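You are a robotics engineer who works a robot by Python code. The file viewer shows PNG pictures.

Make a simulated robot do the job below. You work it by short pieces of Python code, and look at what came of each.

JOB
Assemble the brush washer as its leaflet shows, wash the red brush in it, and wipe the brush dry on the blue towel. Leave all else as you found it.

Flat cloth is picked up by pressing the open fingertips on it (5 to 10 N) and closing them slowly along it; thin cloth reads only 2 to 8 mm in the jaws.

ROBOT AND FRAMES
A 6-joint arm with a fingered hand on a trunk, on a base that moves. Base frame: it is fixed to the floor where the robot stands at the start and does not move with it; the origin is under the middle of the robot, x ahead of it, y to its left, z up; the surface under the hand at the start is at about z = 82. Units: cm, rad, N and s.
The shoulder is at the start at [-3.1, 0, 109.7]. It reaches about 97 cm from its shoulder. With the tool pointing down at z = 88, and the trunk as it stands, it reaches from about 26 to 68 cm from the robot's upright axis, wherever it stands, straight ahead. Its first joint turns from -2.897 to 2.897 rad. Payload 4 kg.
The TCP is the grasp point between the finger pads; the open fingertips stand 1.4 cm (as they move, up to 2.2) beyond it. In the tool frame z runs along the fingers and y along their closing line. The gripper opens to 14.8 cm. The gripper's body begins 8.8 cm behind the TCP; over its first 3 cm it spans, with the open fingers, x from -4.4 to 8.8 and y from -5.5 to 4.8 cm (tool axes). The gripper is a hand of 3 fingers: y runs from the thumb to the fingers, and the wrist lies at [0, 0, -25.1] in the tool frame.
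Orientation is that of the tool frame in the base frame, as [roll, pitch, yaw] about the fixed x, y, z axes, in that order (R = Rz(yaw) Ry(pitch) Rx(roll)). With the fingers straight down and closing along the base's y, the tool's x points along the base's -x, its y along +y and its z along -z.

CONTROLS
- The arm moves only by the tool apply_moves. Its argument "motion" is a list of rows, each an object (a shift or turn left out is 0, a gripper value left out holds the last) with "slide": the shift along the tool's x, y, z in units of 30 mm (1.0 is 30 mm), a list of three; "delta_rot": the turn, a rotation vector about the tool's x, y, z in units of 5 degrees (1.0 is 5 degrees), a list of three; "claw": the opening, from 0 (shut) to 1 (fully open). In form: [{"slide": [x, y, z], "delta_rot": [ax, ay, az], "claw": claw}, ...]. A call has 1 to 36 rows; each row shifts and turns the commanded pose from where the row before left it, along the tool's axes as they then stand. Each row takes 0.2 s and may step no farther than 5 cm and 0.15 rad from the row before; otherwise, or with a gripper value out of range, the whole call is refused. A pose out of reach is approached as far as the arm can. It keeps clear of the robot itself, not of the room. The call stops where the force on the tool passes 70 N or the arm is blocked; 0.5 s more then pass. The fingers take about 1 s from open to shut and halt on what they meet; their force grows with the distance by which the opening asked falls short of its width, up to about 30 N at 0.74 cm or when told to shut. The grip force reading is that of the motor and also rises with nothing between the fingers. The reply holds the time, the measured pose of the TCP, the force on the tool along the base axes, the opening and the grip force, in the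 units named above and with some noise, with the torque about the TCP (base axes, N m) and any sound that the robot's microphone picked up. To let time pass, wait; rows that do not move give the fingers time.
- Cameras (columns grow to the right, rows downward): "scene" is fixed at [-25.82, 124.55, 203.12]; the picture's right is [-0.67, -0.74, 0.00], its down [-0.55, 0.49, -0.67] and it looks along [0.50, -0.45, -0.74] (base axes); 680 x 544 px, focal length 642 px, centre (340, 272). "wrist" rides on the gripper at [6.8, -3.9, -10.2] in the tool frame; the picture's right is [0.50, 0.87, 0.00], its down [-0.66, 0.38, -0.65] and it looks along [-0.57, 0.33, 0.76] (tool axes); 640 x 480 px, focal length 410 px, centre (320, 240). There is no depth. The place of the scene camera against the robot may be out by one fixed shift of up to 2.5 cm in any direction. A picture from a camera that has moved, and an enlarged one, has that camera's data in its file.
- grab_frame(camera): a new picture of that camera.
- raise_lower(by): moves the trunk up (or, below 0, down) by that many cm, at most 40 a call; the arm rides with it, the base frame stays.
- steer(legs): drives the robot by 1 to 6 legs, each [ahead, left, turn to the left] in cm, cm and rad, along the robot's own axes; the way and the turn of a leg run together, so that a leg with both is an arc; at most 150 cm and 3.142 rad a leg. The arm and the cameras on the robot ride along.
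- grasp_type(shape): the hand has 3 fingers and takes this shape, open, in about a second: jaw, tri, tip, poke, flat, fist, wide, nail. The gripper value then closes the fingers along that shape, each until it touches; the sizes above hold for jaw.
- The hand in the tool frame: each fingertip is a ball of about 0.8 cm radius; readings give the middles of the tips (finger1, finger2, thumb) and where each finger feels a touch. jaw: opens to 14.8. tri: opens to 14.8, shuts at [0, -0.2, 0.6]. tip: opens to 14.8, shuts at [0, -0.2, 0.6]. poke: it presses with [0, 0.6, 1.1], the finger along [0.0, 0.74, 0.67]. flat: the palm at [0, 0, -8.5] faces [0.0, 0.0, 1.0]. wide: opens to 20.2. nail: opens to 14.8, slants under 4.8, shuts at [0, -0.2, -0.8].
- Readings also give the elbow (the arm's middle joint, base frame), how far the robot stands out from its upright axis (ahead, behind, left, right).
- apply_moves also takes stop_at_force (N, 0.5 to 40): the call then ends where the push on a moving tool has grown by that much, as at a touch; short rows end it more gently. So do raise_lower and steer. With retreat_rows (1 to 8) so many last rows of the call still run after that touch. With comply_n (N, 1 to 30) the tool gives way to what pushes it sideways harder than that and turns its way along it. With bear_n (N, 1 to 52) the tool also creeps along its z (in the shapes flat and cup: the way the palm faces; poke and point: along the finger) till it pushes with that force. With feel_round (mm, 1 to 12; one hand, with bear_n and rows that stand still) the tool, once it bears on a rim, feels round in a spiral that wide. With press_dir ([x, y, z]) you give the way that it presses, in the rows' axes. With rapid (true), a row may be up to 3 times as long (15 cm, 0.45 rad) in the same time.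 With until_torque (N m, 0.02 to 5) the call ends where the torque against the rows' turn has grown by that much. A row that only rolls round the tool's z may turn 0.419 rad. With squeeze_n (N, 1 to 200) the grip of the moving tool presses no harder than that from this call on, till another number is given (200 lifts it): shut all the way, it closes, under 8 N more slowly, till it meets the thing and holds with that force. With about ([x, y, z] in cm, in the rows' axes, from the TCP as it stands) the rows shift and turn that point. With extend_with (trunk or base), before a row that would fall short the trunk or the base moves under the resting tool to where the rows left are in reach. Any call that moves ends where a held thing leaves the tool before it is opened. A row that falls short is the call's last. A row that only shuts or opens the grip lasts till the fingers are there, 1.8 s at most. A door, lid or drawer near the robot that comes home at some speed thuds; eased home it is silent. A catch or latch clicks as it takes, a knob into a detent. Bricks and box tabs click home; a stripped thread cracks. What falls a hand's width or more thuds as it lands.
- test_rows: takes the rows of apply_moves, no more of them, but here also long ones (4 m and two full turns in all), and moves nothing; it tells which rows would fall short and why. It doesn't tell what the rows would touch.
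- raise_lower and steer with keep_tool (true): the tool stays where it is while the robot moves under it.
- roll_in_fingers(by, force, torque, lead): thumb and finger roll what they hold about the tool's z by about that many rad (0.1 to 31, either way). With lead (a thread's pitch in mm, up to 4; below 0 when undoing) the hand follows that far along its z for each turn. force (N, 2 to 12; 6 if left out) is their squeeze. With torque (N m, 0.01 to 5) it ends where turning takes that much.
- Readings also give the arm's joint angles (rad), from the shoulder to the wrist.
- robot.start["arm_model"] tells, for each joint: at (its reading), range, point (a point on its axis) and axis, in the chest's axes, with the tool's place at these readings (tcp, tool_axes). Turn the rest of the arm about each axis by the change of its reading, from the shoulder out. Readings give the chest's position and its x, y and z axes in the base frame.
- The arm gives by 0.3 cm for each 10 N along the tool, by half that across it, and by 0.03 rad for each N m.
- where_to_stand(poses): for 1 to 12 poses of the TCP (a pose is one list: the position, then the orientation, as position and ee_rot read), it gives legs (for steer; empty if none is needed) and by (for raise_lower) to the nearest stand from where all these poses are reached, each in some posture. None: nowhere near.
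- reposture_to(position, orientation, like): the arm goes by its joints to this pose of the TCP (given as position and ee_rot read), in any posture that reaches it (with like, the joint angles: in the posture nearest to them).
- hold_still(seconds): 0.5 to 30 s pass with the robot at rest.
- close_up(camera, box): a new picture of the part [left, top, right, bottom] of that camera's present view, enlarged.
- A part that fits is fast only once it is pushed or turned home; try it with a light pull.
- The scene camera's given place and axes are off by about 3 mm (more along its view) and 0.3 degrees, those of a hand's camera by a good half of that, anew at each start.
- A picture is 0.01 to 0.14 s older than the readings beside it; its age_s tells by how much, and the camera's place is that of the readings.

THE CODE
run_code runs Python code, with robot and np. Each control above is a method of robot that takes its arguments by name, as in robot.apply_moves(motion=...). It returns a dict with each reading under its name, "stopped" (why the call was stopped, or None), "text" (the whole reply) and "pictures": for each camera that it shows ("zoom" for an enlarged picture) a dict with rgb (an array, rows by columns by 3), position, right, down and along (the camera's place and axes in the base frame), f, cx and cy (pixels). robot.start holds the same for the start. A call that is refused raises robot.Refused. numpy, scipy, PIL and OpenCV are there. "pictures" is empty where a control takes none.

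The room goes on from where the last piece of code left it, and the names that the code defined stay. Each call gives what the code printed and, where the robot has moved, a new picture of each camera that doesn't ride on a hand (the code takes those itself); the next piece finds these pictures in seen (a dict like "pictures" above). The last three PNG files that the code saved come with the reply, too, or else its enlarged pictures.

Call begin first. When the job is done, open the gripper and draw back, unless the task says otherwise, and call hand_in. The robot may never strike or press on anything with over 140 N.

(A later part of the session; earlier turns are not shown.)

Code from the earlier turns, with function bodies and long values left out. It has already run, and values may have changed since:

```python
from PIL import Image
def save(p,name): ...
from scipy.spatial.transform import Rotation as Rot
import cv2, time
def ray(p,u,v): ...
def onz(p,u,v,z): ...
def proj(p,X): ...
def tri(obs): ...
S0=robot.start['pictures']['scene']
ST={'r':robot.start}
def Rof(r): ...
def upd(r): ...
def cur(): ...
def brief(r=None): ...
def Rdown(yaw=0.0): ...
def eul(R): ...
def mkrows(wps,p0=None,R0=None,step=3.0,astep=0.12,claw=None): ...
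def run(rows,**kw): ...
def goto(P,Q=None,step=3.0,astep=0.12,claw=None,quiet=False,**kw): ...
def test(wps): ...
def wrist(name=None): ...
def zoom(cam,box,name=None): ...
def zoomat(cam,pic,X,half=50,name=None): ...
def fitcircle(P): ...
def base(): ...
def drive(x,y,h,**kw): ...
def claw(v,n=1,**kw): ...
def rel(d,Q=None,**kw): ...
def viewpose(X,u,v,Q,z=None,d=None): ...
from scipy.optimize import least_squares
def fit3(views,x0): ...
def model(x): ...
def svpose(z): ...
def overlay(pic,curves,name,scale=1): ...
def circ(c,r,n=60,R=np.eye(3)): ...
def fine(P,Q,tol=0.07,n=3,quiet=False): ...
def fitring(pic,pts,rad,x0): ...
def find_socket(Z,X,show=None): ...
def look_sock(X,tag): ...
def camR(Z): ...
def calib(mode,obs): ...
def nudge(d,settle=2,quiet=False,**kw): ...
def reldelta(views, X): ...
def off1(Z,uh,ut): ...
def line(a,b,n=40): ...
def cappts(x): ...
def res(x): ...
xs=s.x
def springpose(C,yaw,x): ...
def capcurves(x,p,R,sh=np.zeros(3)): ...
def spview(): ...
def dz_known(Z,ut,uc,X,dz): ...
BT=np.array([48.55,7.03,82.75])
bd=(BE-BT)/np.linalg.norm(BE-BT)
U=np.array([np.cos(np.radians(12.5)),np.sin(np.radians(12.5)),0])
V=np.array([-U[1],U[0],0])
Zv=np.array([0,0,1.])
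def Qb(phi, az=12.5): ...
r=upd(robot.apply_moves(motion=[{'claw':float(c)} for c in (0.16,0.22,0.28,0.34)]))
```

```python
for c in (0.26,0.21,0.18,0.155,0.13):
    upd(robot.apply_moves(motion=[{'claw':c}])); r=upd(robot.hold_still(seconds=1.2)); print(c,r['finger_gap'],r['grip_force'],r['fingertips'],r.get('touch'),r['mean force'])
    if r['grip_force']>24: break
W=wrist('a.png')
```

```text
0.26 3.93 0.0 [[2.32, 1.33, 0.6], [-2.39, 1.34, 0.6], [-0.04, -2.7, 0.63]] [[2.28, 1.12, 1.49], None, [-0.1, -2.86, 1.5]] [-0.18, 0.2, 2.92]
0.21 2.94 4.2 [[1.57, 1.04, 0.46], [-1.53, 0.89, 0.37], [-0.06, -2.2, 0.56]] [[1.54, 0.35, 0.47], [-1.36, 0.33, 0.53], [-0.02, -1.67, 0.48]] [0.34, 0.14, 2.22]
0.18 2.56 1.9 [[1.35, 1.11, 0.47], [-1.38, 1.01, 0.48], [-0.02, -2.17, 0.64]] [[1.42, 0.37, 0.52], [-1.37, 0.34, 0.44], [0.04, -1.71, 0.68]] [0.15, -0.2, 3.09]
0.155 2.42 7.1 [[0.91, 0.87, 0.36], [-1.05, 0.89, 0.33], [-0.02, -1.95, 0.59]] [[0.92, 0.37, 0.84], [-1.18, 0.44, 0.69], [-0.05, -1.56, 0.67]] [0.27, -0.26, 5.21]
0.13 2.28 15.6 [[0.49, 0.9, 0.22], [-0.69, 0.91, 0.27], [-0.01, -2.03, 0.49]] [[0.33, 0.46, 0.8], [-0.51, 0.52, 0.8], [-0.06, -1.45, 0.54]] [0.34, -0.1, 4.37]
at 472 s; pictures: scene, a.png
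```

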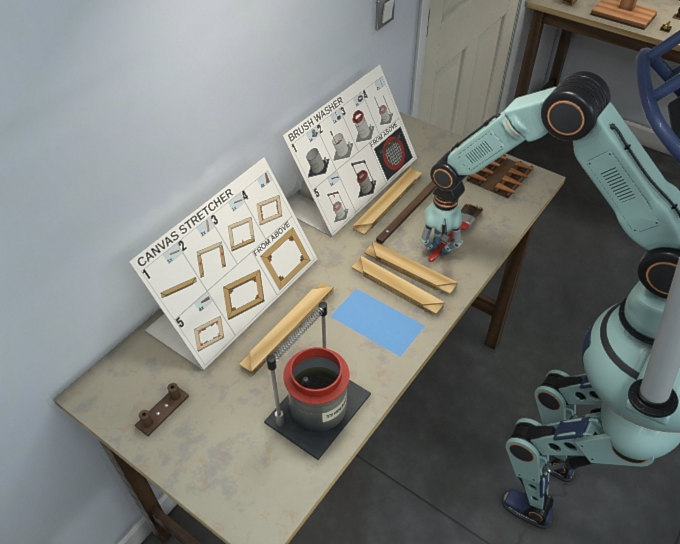

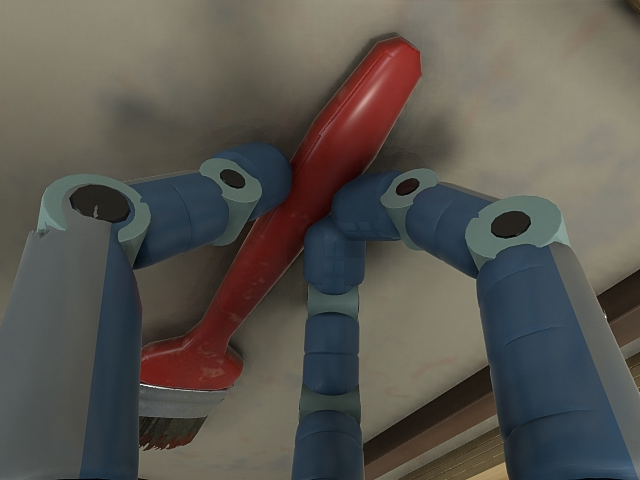

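```python
upd(robot.apply_moves(motion=[{'claw':float(c)} for c in (0.2,0.27)])); upd(robot.hold_still(seconds=0.6))
r=run([{}]*4,bear_n=3); brief()
r=claw(0.0,squeeze_n=18); r=upd(robot.hold_still(seconds=2)); brief(); print(r['fingertips'],r.get('touch'),r['mean force'])
W=wrist('a.png')
p,R=cur(); G0=p+R@np.array([0,-0.7,0.9]); print(G0,(G0-BT)@bd)
P0=p.copy(); LB=float((G0-BT)@bd)
def arc(a,dr=0.0):
    a=np.radians(a); L=LB+dr
    # pivot about the lower edge of the bristle tips
    return P0+bd*(L*np.cos(a)-LB-0.55*np.sin(a))+Zv*(L*np.sin(a)+0.55*(np.cos(a)-1))
r=run(mkrows([(arc(a),None) for a in (5,10,15,20)],step=0.5),stop_at_force=6); r=upd(robot.hold_still(seconds=1)); brief(); print(r['fingertips'],r.get('touch'),r['mean force'])
wrist('b.png'); zoom('scene',[405,165,515,270],'c.png')
```

```text
t 475.3 pos [44.9, 26.26, 83.48] rot [3.138, 0.0, 1.81] F [0.5, 0.2, 2.1] T [0.01, 0.0, 0.03] gap 4.06 grip 0.0 stop None
t 476.0 pos [44.93, 26.34, 83.5] rot [3.141, 0.001, 1.81] F [-1.1, 0.0, 3.8] T [-0.03, 0.1, 0.0] gap 3.02 grip 0.0 stop None
[[1.98, 1.17, 0.57], [-1.92, 1.05, 0.64], [0.02, -2.31, 0.62]]
t 478.0 pos [44.95, 26.36, 83.49] rot [3.141, -0.001, 1.81] F [-1.5, 0.2, 1.9] T [-0.04, 0.1, 0.02] gap 2.02 grip 18.5 stop None
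[[0.29, 0.6, 0.39], [-0.86, 0.52, 0.36], [0.04, -2.4, 0.55]] [[0.09, 0.35, 0.41], [-0.61, 0.31, 0.38], [0.02, -2.0, 0.62]] [-0.1, 1.58, 4.56]
[44.27 26.2  82.59] 19.633453342210792
t 482.7 pos [45.3, 25.12, 90.15] rot [3.136, -0.005, 1.811] F [0.2, -0.1, -0.1] T [0.06, 0.02, -0.01] gap 1.96 grip 17.7 stop None
[[0.37, 0.55, 0.41], [-0.55, 0.51, 0.36], [0.04, -2.4, 0.55]] [[0.17, 0.21, 0.39], None, [0.04, -1.93, 0.52]] [0.23, -0.07, -0.45]
at 483 s; pictures: scene, a.png, b.png, c.png
```

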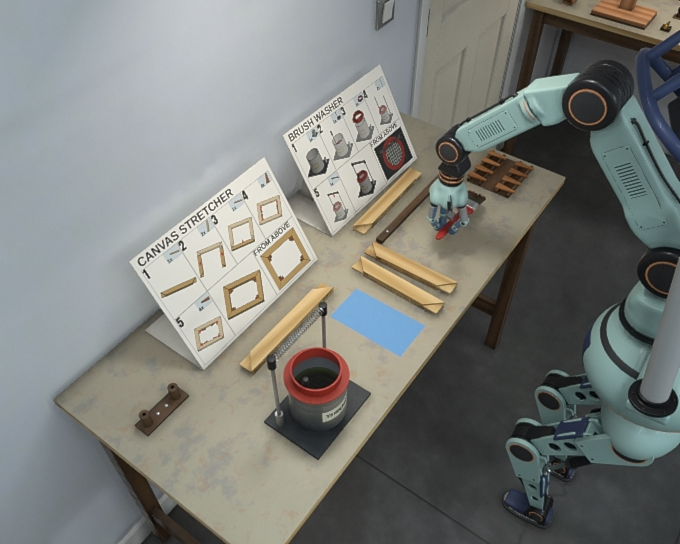

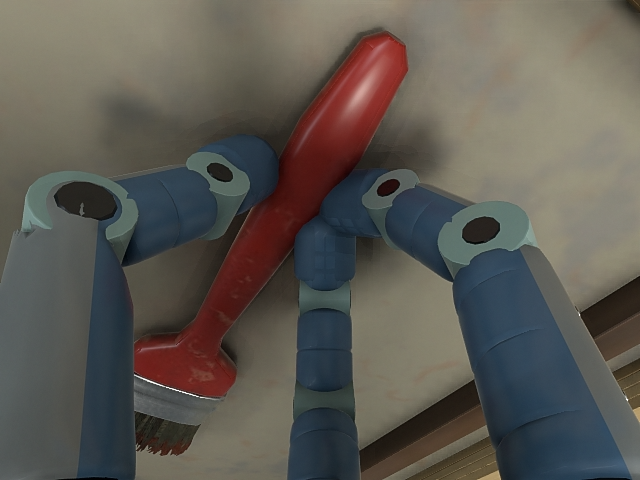

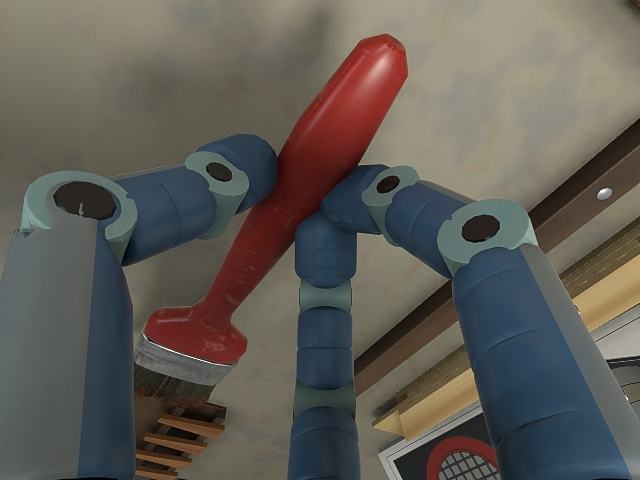

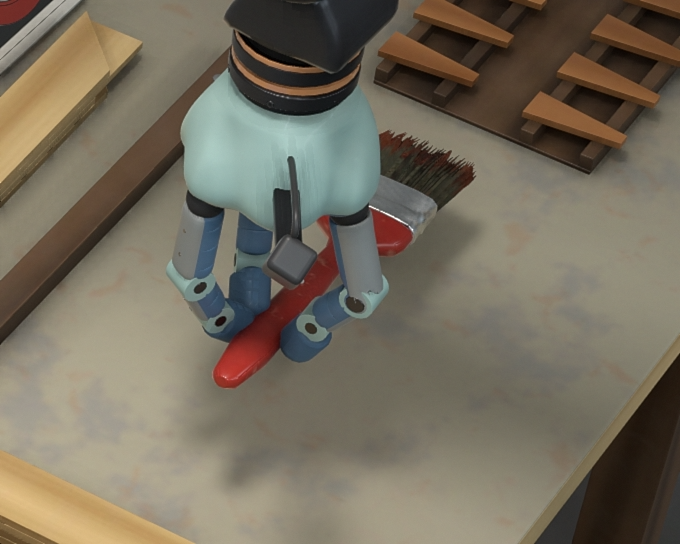

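```python
Za=zoom('wrist',[100,280,300,430],'a.png')
r=upd(robot.hold_still(seconds=8)); brief(); print(r['fingertips'],r.get('touch'),r['mean force'])
Zb=zoom('wrist',[100,280,300,430],'b.png'); Wb=wrist(); Sb=zoom('scene',[420,180,500,255],'c.png')
```

```text
t 490.7 pos [45.3, 25.12, 90.15] rot [3.136, -0.005, 1.811] F [-0.3, -0.4, -0.8] T [0.04, -0.02, 0.0] gap 1.96 grip 17.9 stop None
[[0.41, 0.58, 0.41], [-0.63, 0.52, 0.31], [0.04, -2.4, 0.55]] [None, None, [-0.03, -1.94, 0.56]] [0.06, 0.13, -0.62]
at 491 s; pictures: scene, a.png, b.png, c.png
```

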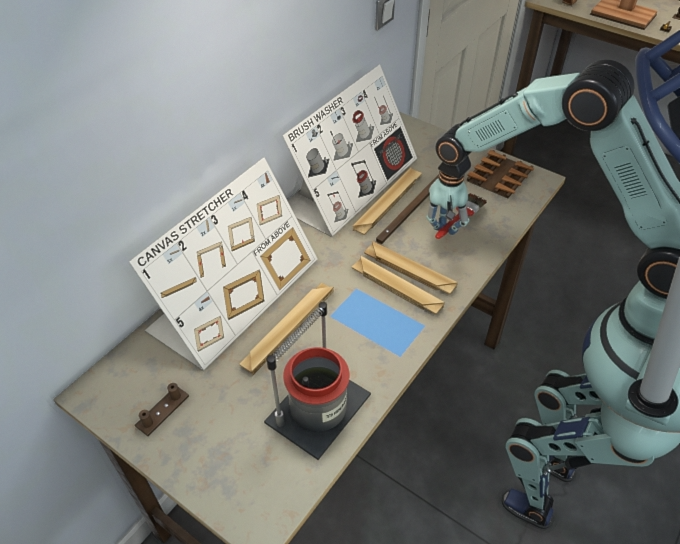

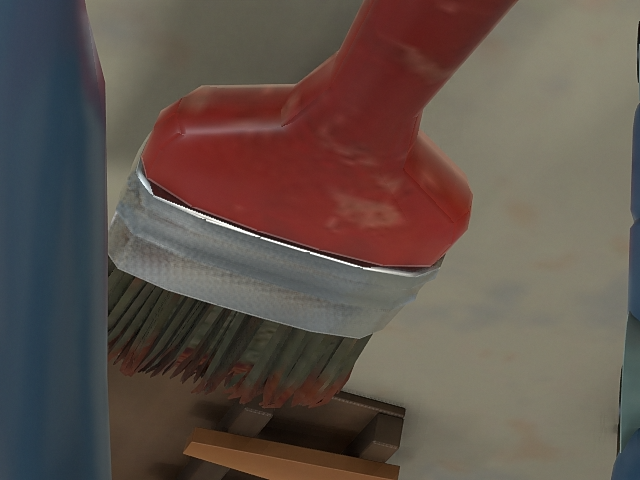

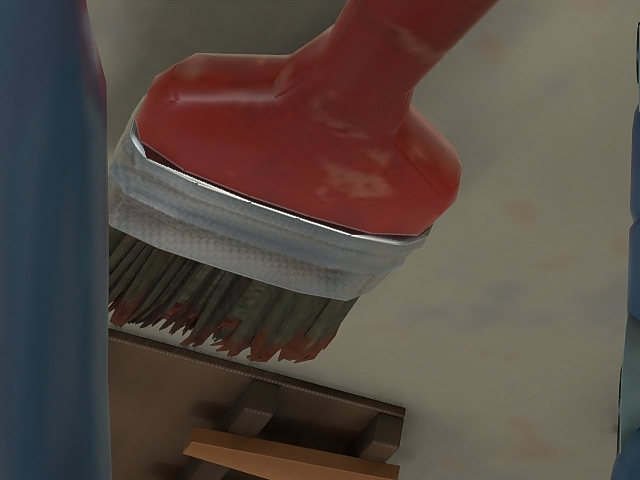

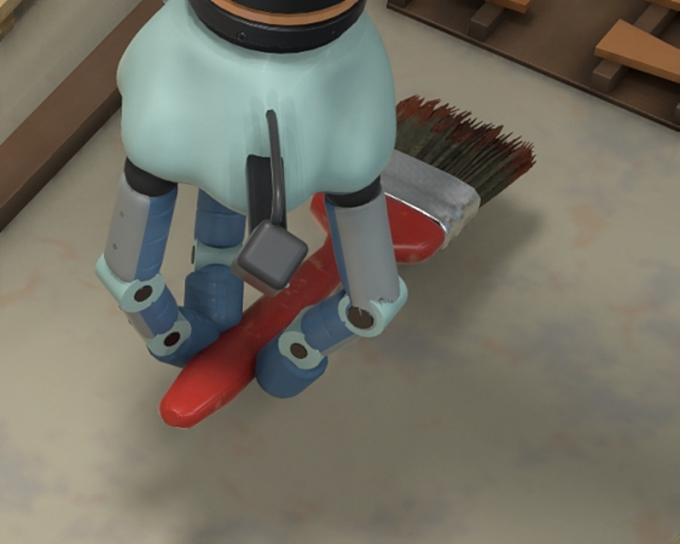

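```python
p,R=cur()
wps=[([45.3,25,104],R),([48,26,110],Qb(0)),([56,28,112],Qb(76))]
test(wps)
r=run(mkrows(wps,step=2.0,astep=0.1),squeeze_n=24); r=upd(robot.hold_still(seconds=1)); brief(); print(r['fingertips'],r.get('touch'),r['mean force'],r['joint angles'])
W=wrist('a.png'); p,R=cur(); zoomat('scene',S0,p-[0,0,8],70,'b.png')
```

```text
would fall short: row 9, 10 (row 9: the arm can't take that pose from this posture; short by 0.7 cm and 0.105 rad; another posture of the arm reaches the last pose; with extend_with the robot looks for a place from which the rows are in reach)
fingertips at the last pose, as now bent (base frame): [[56.5, 27.5, 112.2], [56.2, 27.5, 111.2], [56.0, 30.5, 111.8]]
t 499.2 pos [53.23, 27.27, 111.2] rot [3.13, -0.88, 0.22] F [-0.5, -0.4, 0.0] T [0.0, -0.06, -0.01] gap 1.98 grip 23.9 stop None
[[0.35, 0.56, 0.46], [-0.63, 0.52, 0.31], [0.0, -2.35, 0.49]] [None, None, [-0.09, -1.74, 0.49]] [0.03, -0.01, -0.64] [0.019, 0.038, 0.0, 2.049, 0.332, 0.021, 1.227]
at 499 s; pictures: scene, a.png, b.png
```

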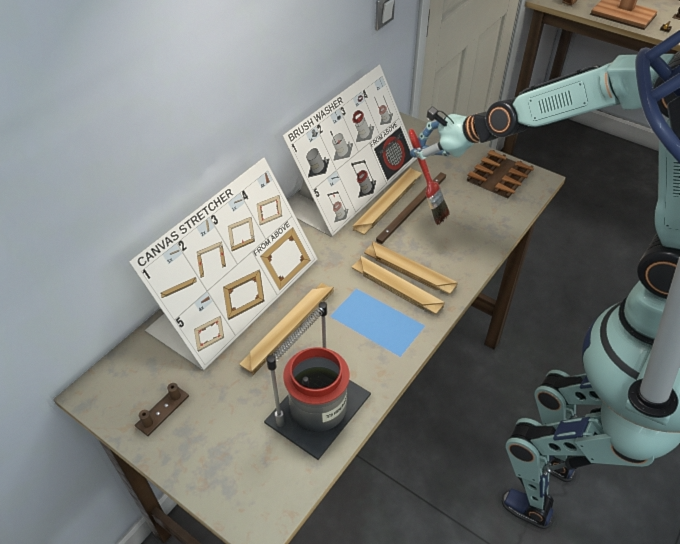

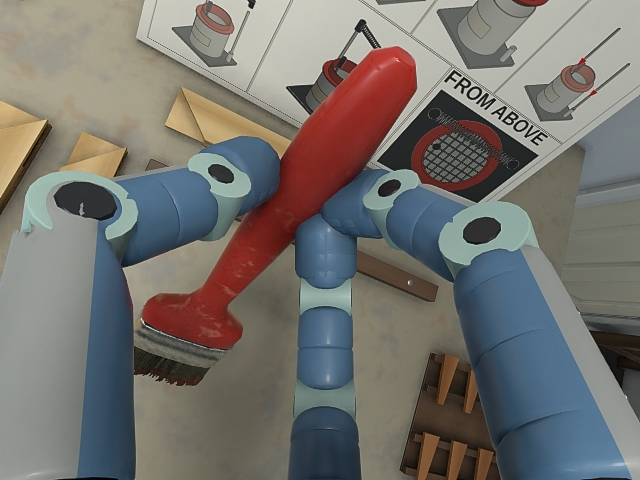

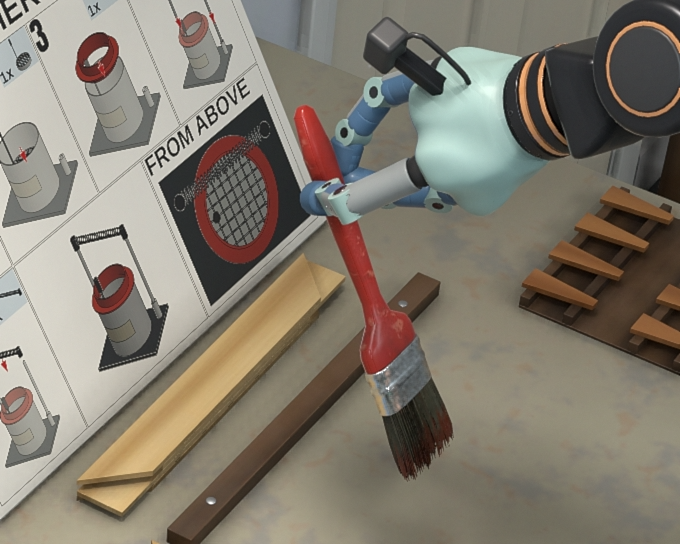

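```python
def safe(wps,step=2.0,astep=0.08,quiet=False,**kw):
    t=robot.test_rows(motion=mkrows(wps,step=6,astep=0.2)[:36])['text']
    if not t.startswith('every row'): print('NOT RUN:',t); return None
    r=run(mkrows(wps,step=step,astep=astep),**kw)
    if not quiet: brief(r); print(r['joint angles'])
    return r
upd(robot.hold_still(seconds=0.5))
safe([([51,27,113],Qb(38))])
drive(-22,45,0.216)
p,R=cur()
wps=[([22,70,121],Qb(42)),([21,78,122],Qb(70))]
safe(wps)
upd(robot.hold_still(seconds=1))
p,R=cur(); Sv=zoomat('scene',S0,p-[0,0,8],75,'b.png'); Wv=wrist('a.png'); Zv_=zoom('wrist',[100,260,300,410],'c.png')
```

```text
t 500.8 pos [51.06, 27.11, 112.86] rot [-3.14, -0.668, 0.22] F [0.3, 0.0, -1.2] T [0.0, -0.06, -0.02] gap 1.98 grip 23.7 stop None
[0.021, 0.007, 0.0, 1.915, 0.042, 0.398, 1.517]
t 504.4 pos [31.57, 55.76, 112.99] rot [3.141, -0.667, 0.217] F [-0.3, -0.6, 0.1] T [0.02, 0.0, -0.04] gap 1.98 grip 24.4 stop None
base [-21.7, 45.18, 0.21]
NOT RUN: would fall short: row 6, 7 (row 6: joint 6 at its end (1 is at the shoulder); short by 1.6 cm and 0.105 rad; another posture of the arm reaches the last pose; with extend_with the robot looks for a place from which the rows are in reach)
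fingertips at the last pose, as now bent (base frame): [[21.6, 77.5, 122.1], [21.1, 77.5, 121.2], [20.9, 80.3, 121.8]]
at 505 s; pictures: scene, b.png, a.png, c.png
```

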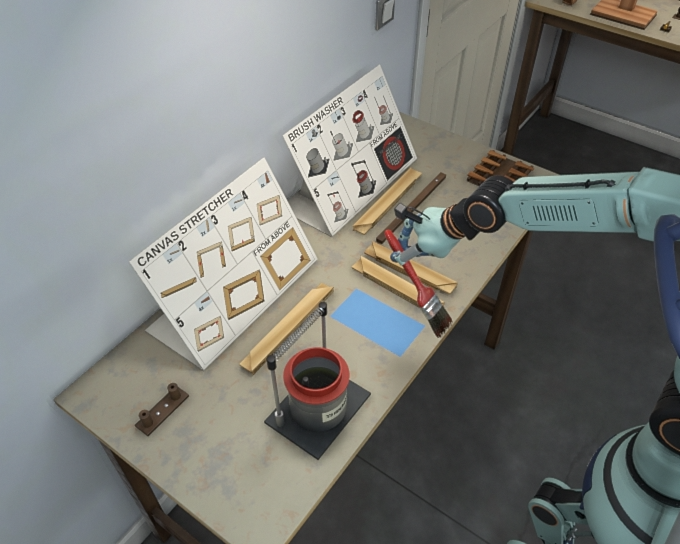

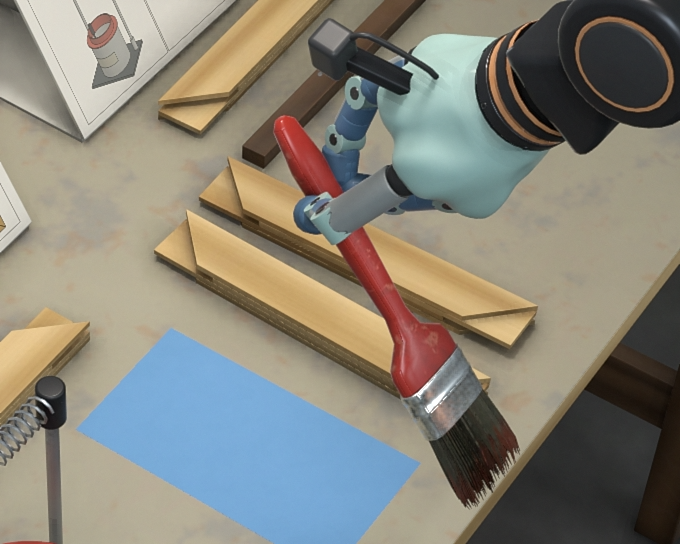

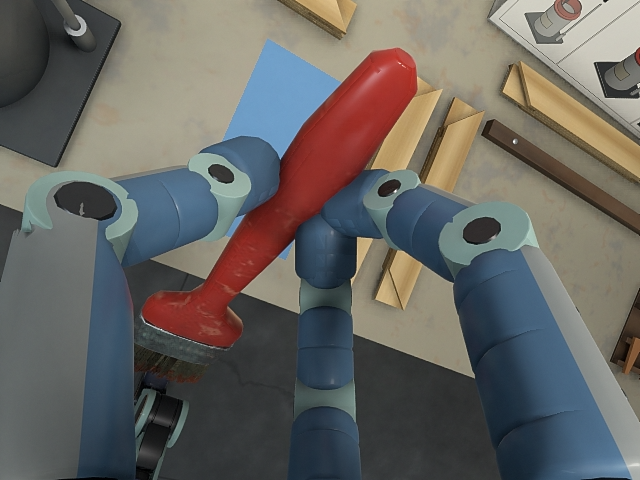

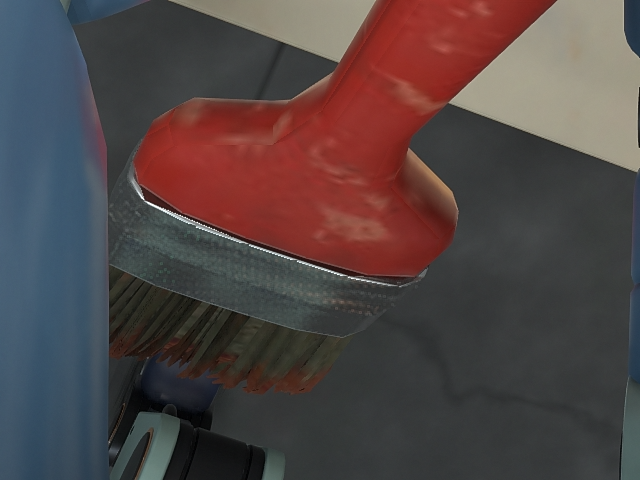

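```python
SH=xs[6:9].copy()
# brush frame: x toward the handle end, y = tool y, origin at the grip (19.6 from the tip)
def bpt(x,s,w,t=0):
    return x[:3]+Rot.from_rotvec(x[3:6]).as_matrix()@np.array([s-19.6,w,t])
def brushcurves(x,p,R,sh=np.zeros(3)):
    o=[(25,0),(24.7,.5),(21.3,1.05),(11.5,.65),(10.2,2.2),(8.4,2.45),(5.5,2.5),(0,2.85)]
    o=o+[(s,-w) for s,w in o[::-1]]
    pts=np.vstack([np.linspace(o[i],o[i+1],8) for i in range(len(o)-1)])
    return [np.array([p+R@bpt(x,s,w)+sh for s,w in pts]),np.array([p+R@bpt(x,s,w)+sh for s in (5.5,8.4) for w in np.linspace(-2.45,2.45,12)])]
def fitbrush(dat,p,R,x0):
    def res(x):
        out=[]
        for Z,sh,(s,w),uv,sig in dat: out+=list((proj(Z,p+R@bpt(x,s,w)+sh)-np.array(uv))/sig)
        return np.r_[out,(x[:3]-[0,-0.85,0.6])/np.array([0.5,0.15,0.3])]
    s=least_squares(res,x0); print(s.x[:3],np.degrees(s.x[3:]),s.fun); return s.x
z3=np.zeros(3)
dat=[(Sv,SH,(25,0),(284,118),4),(Sv,SH,(8.4,-2.45),(399,398),4),(Sv,SH,(8.4,2.45),(459,349),4),(Sv,SH,(5.5,-2.5),(433,441),4),(Sv,SH,(5.5,2.5),(485,389),4),(Sv,SH,(0,-2.85),(467,507),5),(Sv,SH,(0,2.85),(520,451),5),
     (Wv,z3,(25,0),(399,55),6),(Zv_,z3,(8.4,2.45),(428,265),15),(Zv_,z3,(8.4,-2.45),(135,155),15),(Zv_,z3,(0,2.85),(312,388),15)]
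xb=fitbrush(dat,p,R,np.r_[0,-0.8,0.6,0,0.3,0])
overlay(Sv,brushcurves(xb,p,R,SH),'a.png'); overlay(Wv,brushcurves(xb,p,R),'b.png')
print(ST['r']['joint angles'])
```

```text
[-0.53 -0.98  0.6 ] [-3.67 10.98  1.79] [-0.62  1.55  1.   -0.58 -1.54 -1.67 -1.4  -0.92 -1.89 -1.65  0.66  2.15
  1.13  0.66  0.53  1.58  0.14  0.13  0.42 -0.28 -0.75  1.28 -1.06 -0.88
 -0.  ]
[0.021, 0.007, 0.0, 1.915, 0.042, 0.398, 1.517]
at 505 s; pictures: a.png, b.png
```

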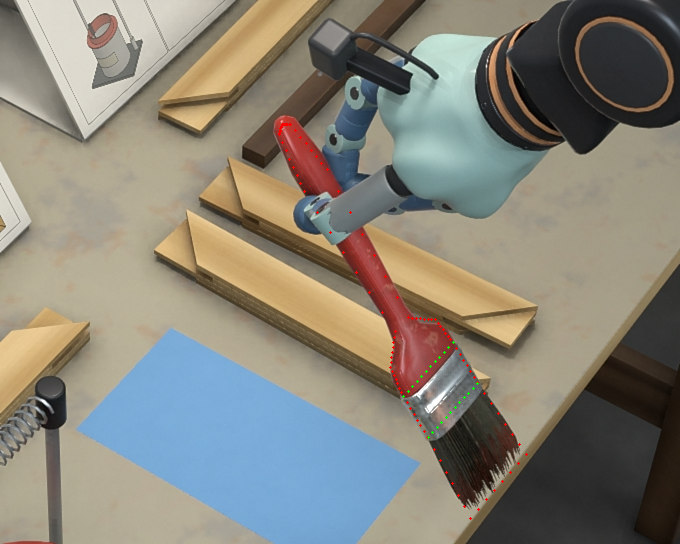

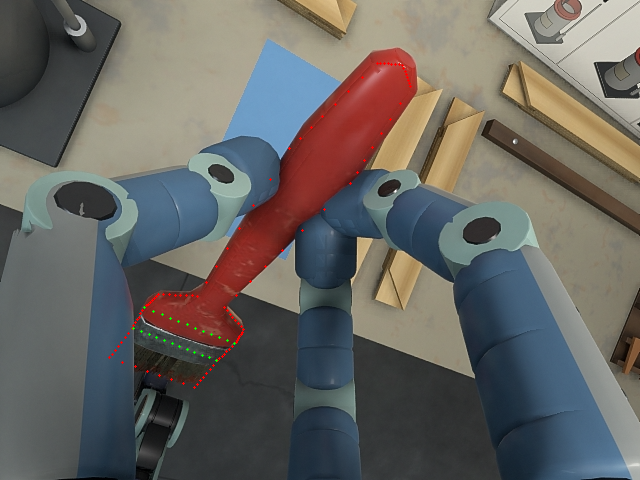

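```python
r=upd(robot.reposture_to(position=[34.0,56.3,116.0],orientation=eul(Qb(79)),like=[0.02,0.0,0.0,2.0,0.0,-0.45,1.57])); brief(); print(r['joint angles'],r['fingertips'],r.get('touch'))
upd(robot.hold_still(seconds=1))
p,R=cur(); Sv=zoomat('scene',S0,p-[0,0,8],75); Wv=wrist()
overlay(Sv,brushcurves(xb,p,R,SH),'a.png'); overlay(Wv,brushcurves(xb,p,R),'b.png')
```

```text
t 507.1 pos [33.92, 56.23, 116.04] rot [3.141, -1.374, 0.218] F [0.1, 0.4, 0.1] T [0.02, 0.0, -0.01] gap 1.98 grip 24.1 stop None
[0.024, 0.038, 0.0, 2.283, -0.045, -0.71, 1.604] [[0.35, 0.56, 0.46], [-0.63, 0.52, 0.31], [0.0, -2.35, 0.49]] [None, None, [-0.04, -1.77, 0.49]]
at 508 s; pictures: scene, a.png, b.png
```

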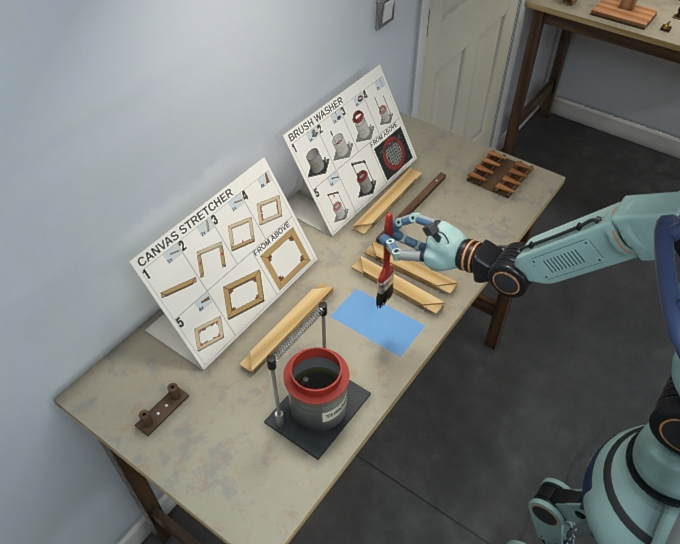

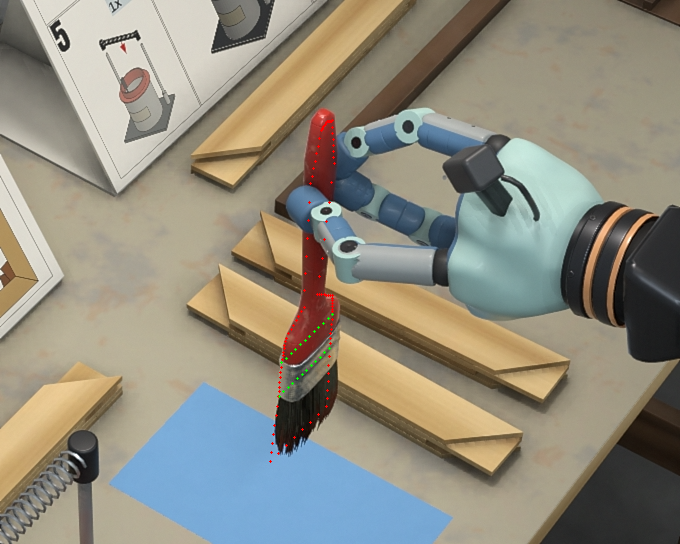

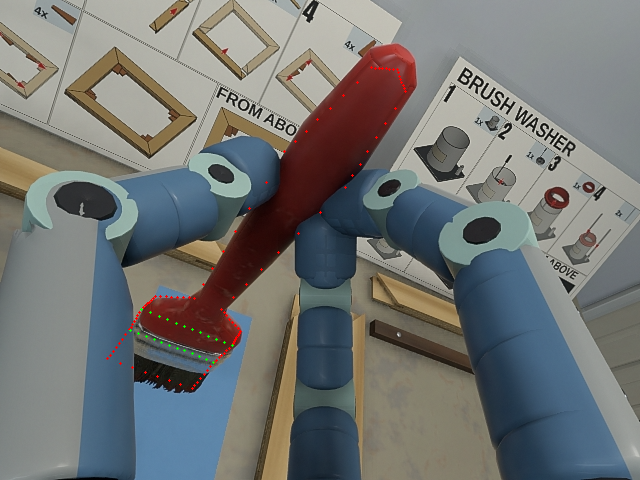

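```python
dat=[(Sv,SH,(25,0),(324,112),3),(Sv,SH,(8.4,-2.45),(283,361),4),(Sv,SH,(8.4,2.45),(338,320),4),(Sv,SH,(5.5,-2.5),(281,399),4),(Sv,SH,(5.5,2.5),(337,356),4),(Sv,SH,(0,-2.85),(277,456),5),(Sv,SH,(0,2.85),(336,409),5),
     (Wv,z3,(25,0),(397,53),6),(Wv,z3,(8.4,2.45),(236,343),5),(Wv,z3,(8.4,-2.45),(141,311),5),(Wv,z3,(0,2.85),(196,392),5)]
xb=fitbrush(dat,p,R,xb)
def bpose(tip,lean=0.0,x=None,az=12.5):
    # tool pose that puts the bristle tip at 'tip'; lean>0: handle leans away from the robot
    x=xb if x is None else x
    Q=Qb(90-lean,az)@Rot.from_rotvec(x[3:6]).as_matrix().T
    return np.array(tip,float)-Q@bpt(x,0,0),Q
PC=np.array([29.75,80.42,0.0])
def inpot(u,v,z): return PC+U*u+V*v+Zv*z
wps=[bpose([26,62,101]),bpose(inpot(-4,-0.7,102)),bpose(inpot(-1.0,-0.7,101))]
safe(wps); upd(robot.hold_still(seconds=1))
def bview(n1='a.png',n2='b.png',half=70,dz=10):
    p,R=cur(); Sv=zoomat('scene',S0,p-[0,0,dz],half); Wv=wrist()
    overlay(Sv,brushcurves(xb,p,R,SH),n1); overlay(Wv,brushcurves(xb,p,R),n2); print('tip',p+R@bpt(xb,0,0)); return Sv,Wv
Sv,Wv=bview(half=85,dz=13)
```

```text
[-0.31 -0.95  0.7 ] [-5.64  9.06  1.98] [-0.61  1.14  0.18 -0.13 -0.26 -1.5   0.19 -0.83 -0.43 -1.92 -0.3   1.21
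 -0.23 -0.16  0.97  0.59 -0.87  1.24  0.06 -0.22 -1.26  0.9  -0.62 -0.66
  0.35]
t 512.0 pos [28.86, 78.5, 121.13] rot [2.984, -1.411, 0.473] F [0.7, 0.0, -0.2] T [-0.01, 0.0, 0.01] gap 2.02 grip 24.0 stop None
[-0.548, 0.086, 0.0, 2.086, 0.709, -0.731, 0.963]
tip [ 29.2   79.64 101.08]
at 513 s; pictures: scene, a.png, b.png
```

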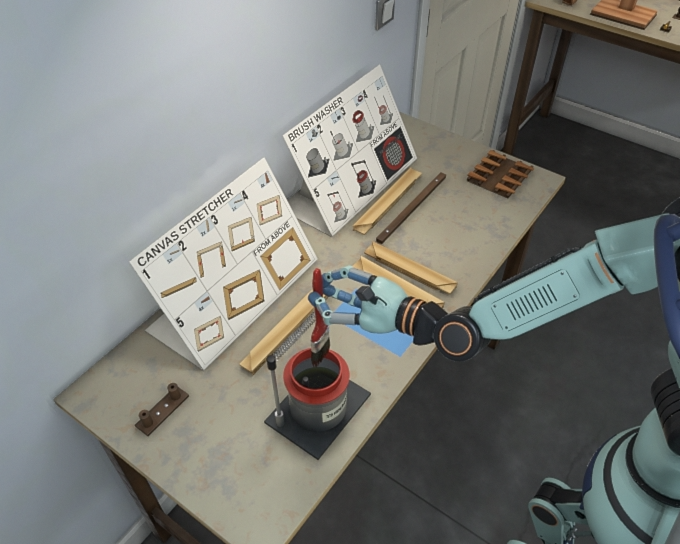

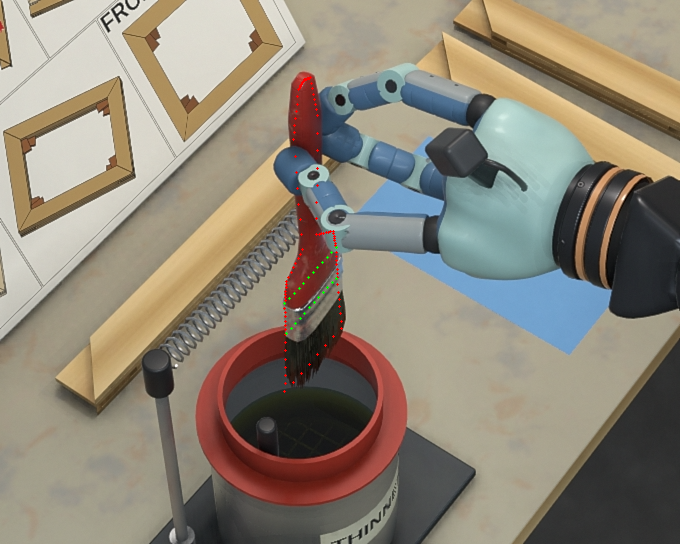

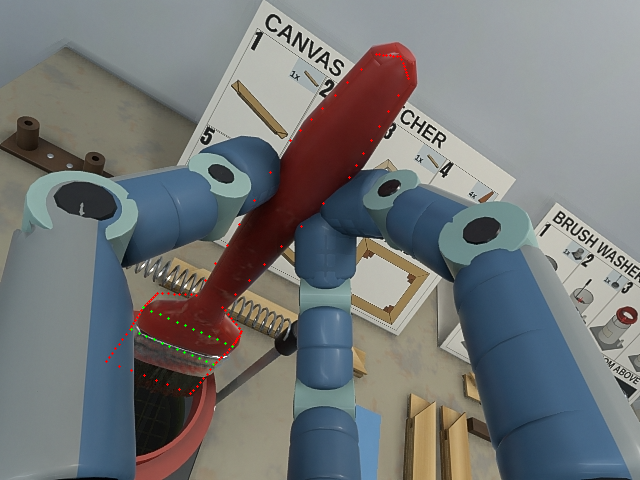

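```python
r=safe([bpose(inpot(-0.9,-0.6,93))],step=0.5,stop_at_force=3)
bview('a.png','c.png',half=75,dz=10)
if not r['stopped']:
    r=safe([bpose(inpot(-0.9,-0.6,87))],step=0.5,stop_at_force=3)
Sv,Wv=bview('b.png','c.png',half=75,dz=8)
```

```text
t 516.7 pos [28.64, 78.64, 112.91] rot [2.985, -1.412, 0.474] F [-0.1, 0.4, -0.7] T [-0.02, 0.0, 0.0] gap 2.02 grip 24.0 stop None
[-0.538, 0.239, 0.0, 2.166, 0.565, -0.915, 1.162]
tip [29.   79.79 92.87]
t 519.6 pos [28.66, 78.32, 107.03] rot [2.934, -1.409, 0.525] F [-0.1, -0.3, -0.6] T [-0.02, -0.01, 0.0] gap 2.02 grip 23.0 stop None
[-0.52, 0.374, 0.0, 2.185, 0.496, -1.04, 1.257]
tip [29.04 79.29 86.98]
at 520 s; pictures: scene, a.png, b.png, c.png
```

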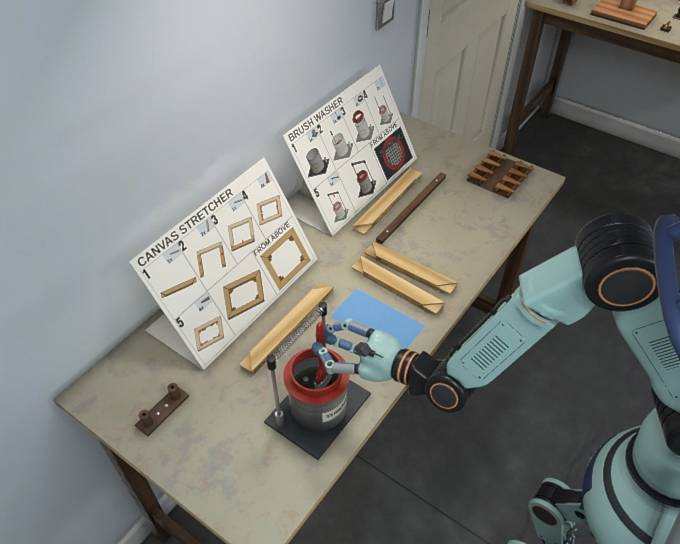

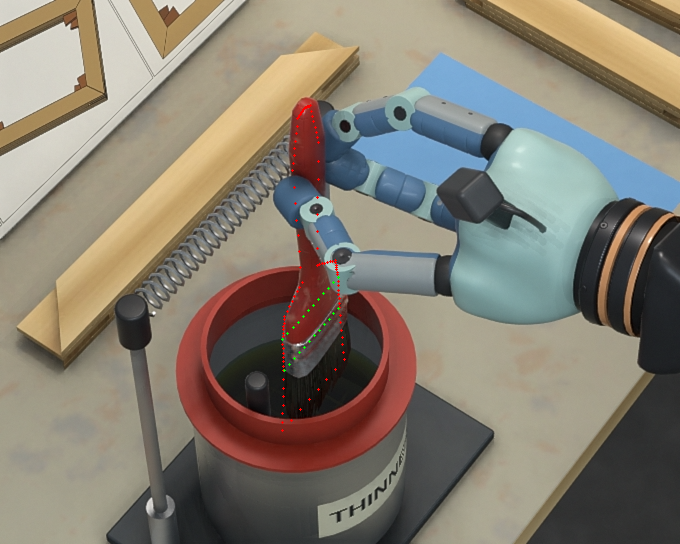

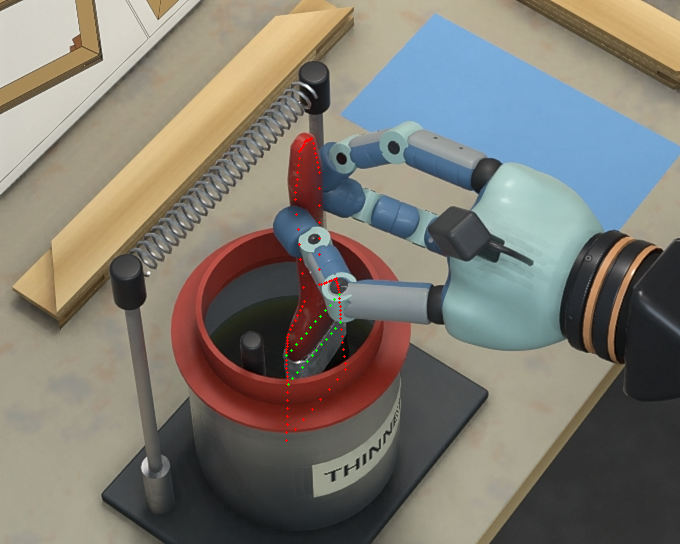

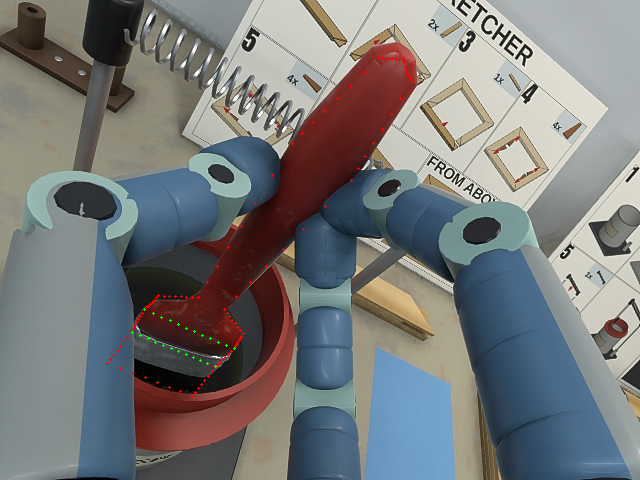

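```python
def tipnow():
    p,R=cur(); t=p+R@bpt(xb,0,0); return np.array([(t-PC)@U,(t-PC)@V,t[2]])
r=safe([bpose(inpot(-0.6,-0.6,86.6))],step=0.3); print(tipnow())
r=safe([bpose(inpot(-0.6,-0.6,84.3))],step=0.1,stop_at_force=2.5); print(tipnow())
r=upd(robot.hold_still(seconds=1)); print(r['mean force'],r['torque'],r['fingertips'])
Sv,Wv=bview('a.png','b.png',half=60,dz=8)
```

```text
t 520.5 pos [28.95, 78.74, 106.78] rot [2.989, -1.405, 0.469] F [-0.6, 0.0, 0.3] T [0.01, -0.04, 0.03] gap 2.02 grip 23.7 stop None
[-0.522, 0.384, 0.0, 2.171, 0.497, -1.031, 1.264]
[-0.69 -0.45 86.73]
t 524.1 pos [28.94, 78.68, 105.52] rot [2.992, -1.404, 0.464] F [0.1, -0.4, 0.7] T [0.0, -0.02, -0.02] gap 2.02 grip 24.6 stop stopped in row 16: the force on the tool changed by as much as was asked; the commanded pose now lies on the row's line, as far along as the tool got
[-0.518, 0.415, 0.0, 2.173, 0.483, -1.061, 1.283]
[-0.73 -0.5  85.47]
[-0.1, 0.14, 1.47] [-0.02, 0.02, 0.05] [[0.35, 0.56, 0.46], [-0.64, 0.5, 0.28], [0.0, -2.35, 0.49]]
tip [29.15 79.77 85.47]
at 525 s; pictures: scene, a.png, b.png
```

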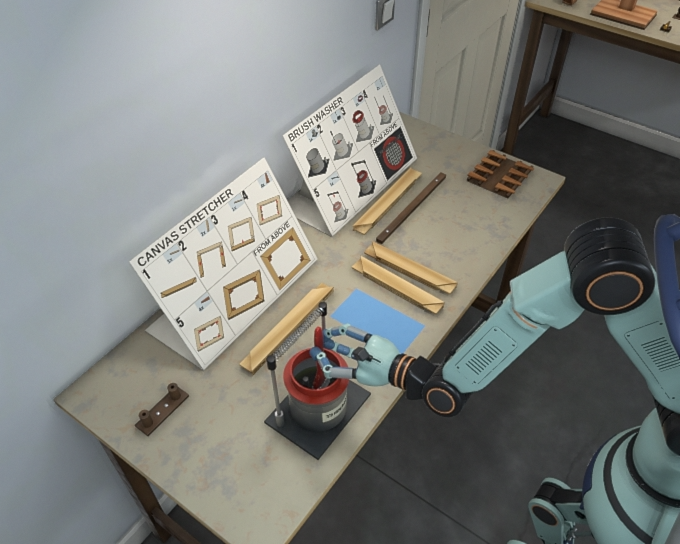

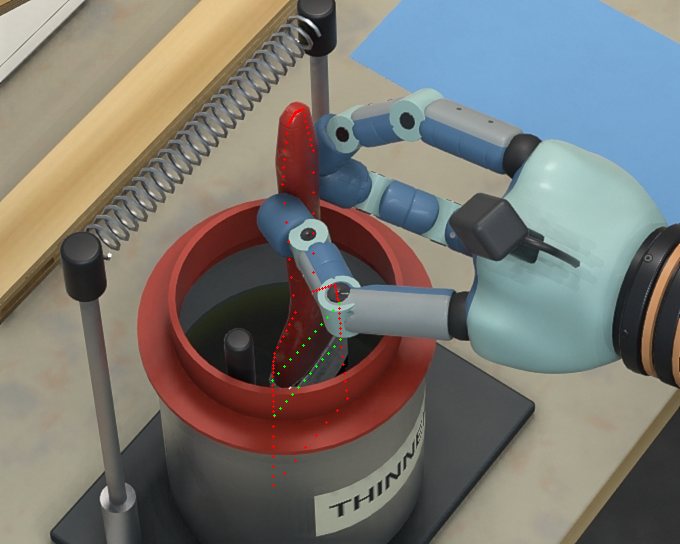

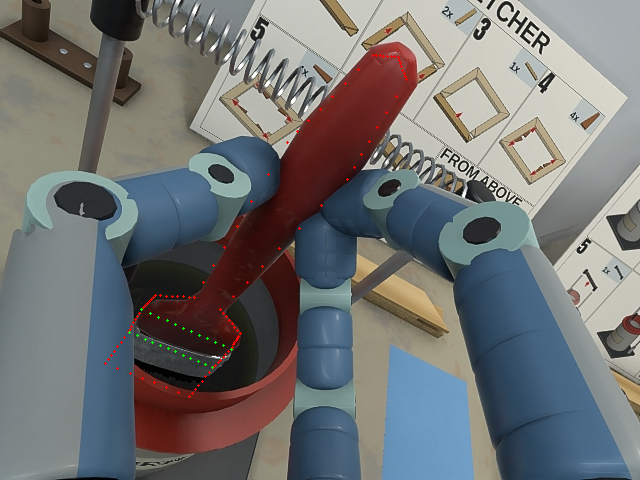

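```python
def down(): return [float(x) for x in cur()[1].T@np.array([0,0,-1.])]
def strokes(ds,step=0.4,**kw):
    p,R=cur(); wps=[]; q=p.copy()
    for d in ds: q=q+d; wps.append((q.copy(),None))
    r=run(mkrows(wps,step=step),**kw); return r
tiles=[]
for d in (-1.0,1.7,-1.7,1.0):
    r=strokes([V*d],step=0.3,bear_n=2,press_dir=down()); print(tipnow(),r['contact_force'],r['torque'],r['stopped'])
    tiles.append(cv2.resize(zoom('wrist',[100,240,320,440])['rgb'],(480,360)))
Image.fromarray(np.vstack([np.hstack(tiles[:2]),np.hstack(tiles[2:])])).save('a.png')
Sv,Wv=bview('b.png','c.png',half=60,dz=8)
```

```text
[-0.68 -1.38 85.54] [0.5, 1.1, 3.7] [0.14, 0.05, 0.04] None
[-0.62  0.06 85.49] [0.9, -0.4, 2.1] [-0.01, -0.05, -0.02] None
[-0.75 -1.46 85.48] [-0.7, 1.6, 4.3] [0.13, -0.01, 0.03] None
[-0.75 -0.42 85.38] [0.7, 0.6, -0.4] [-0.01, 0.02, 0.0] None
tip [29.11 79.85 85.38]
at 531 s; pictures: scene, a.png, b.png, c.png
```

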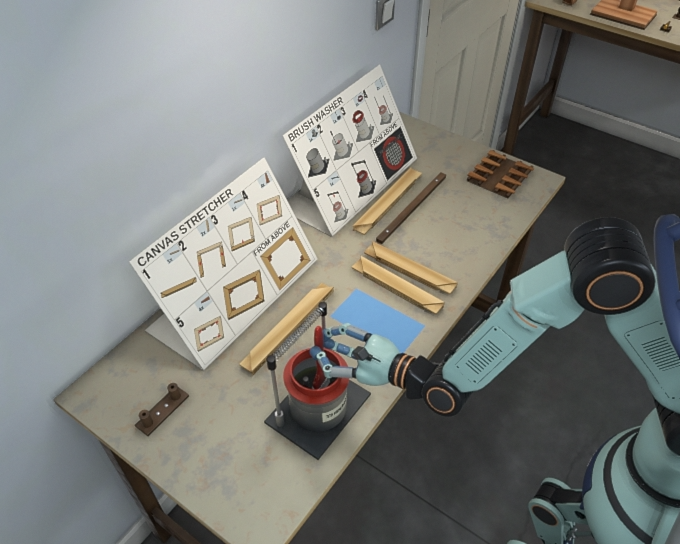

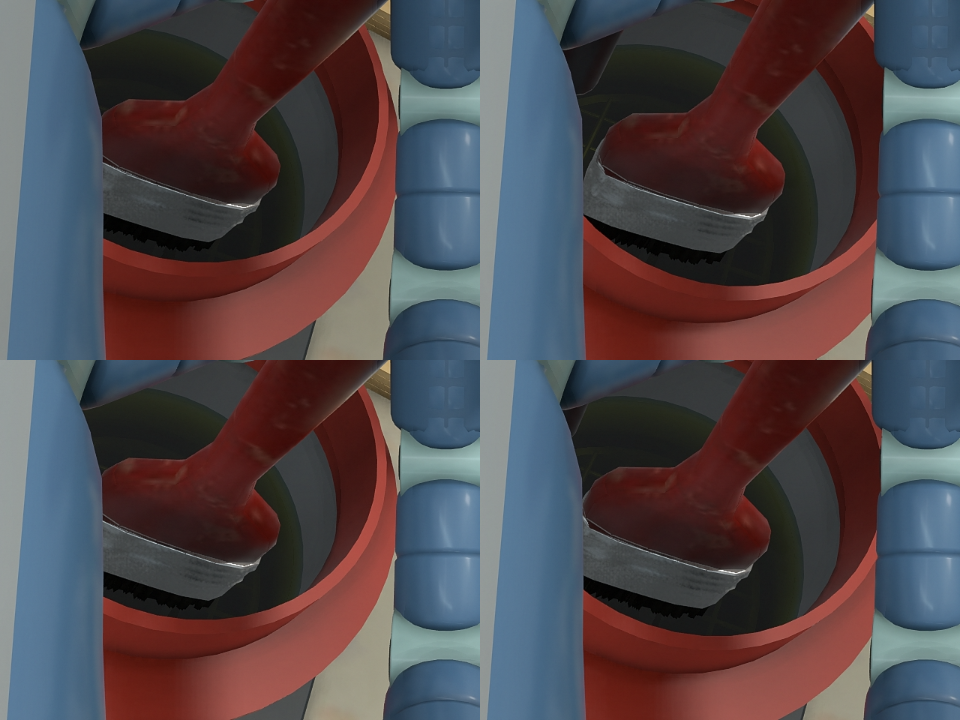

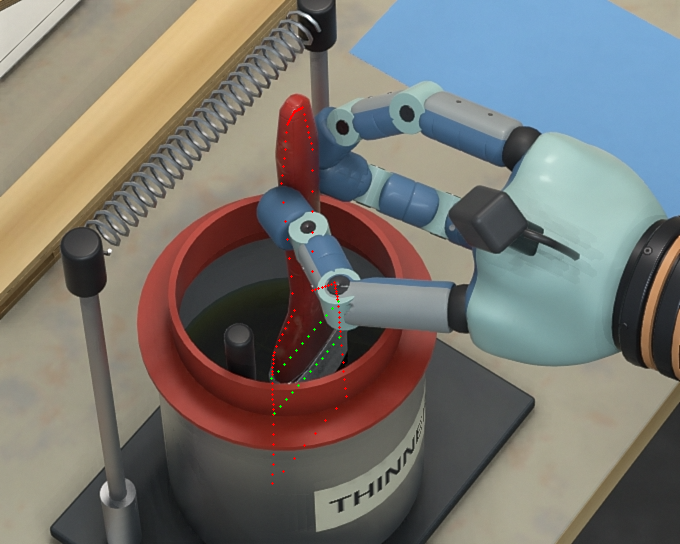

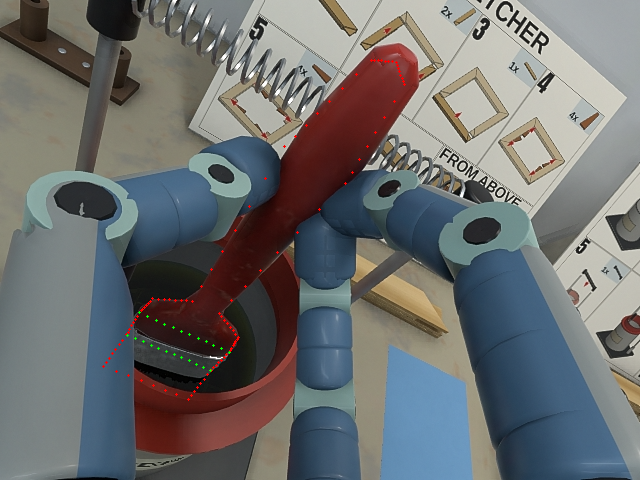

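```python
def scrubV(n,lo=-2.0,hi=0.6,bear=1.5,step=0.66):
    t=tipnow(); ds=[V*(lo-t[1])]
    for i in range(n): ds+= [V*(hi-lo),V*(lo-hi)]
    ds[-1]=V*(-0.6-hi)
    r=strokes(ds,step=step,bear_n=bear,press_dir=down()); print('V',tipnow(),r['contact_force'],r['torque'],r['stopped'],r['finger_gap'],[l for l in r['text'].split('\n') if 'sound' in l]); return r
for k in range(3):
    r=scrubV(4)
    if r['stopped']: break
Sv,Wv=bview('a.png','b.png',half=60,dz=8)
```

```text
V [-0.58 -0.37 85.62] [-0.4, 0.2, 2.4] [0.06, -0.02, 0.03] None 2.04 []
V [-0.61 -0.7  85.67] [-0.3, 0.4, 2.6] [0.08, -0.01, 0.0] None 2.04 []
V [-0.62 -0.7  85.63] [-0.4, 0.7, 2.7] [0.09, 0.0, 0.05] None 2.04 []
tip [29.3  79.6  85.63]
at 551 s; pictures: scene, a.png, b.png
```

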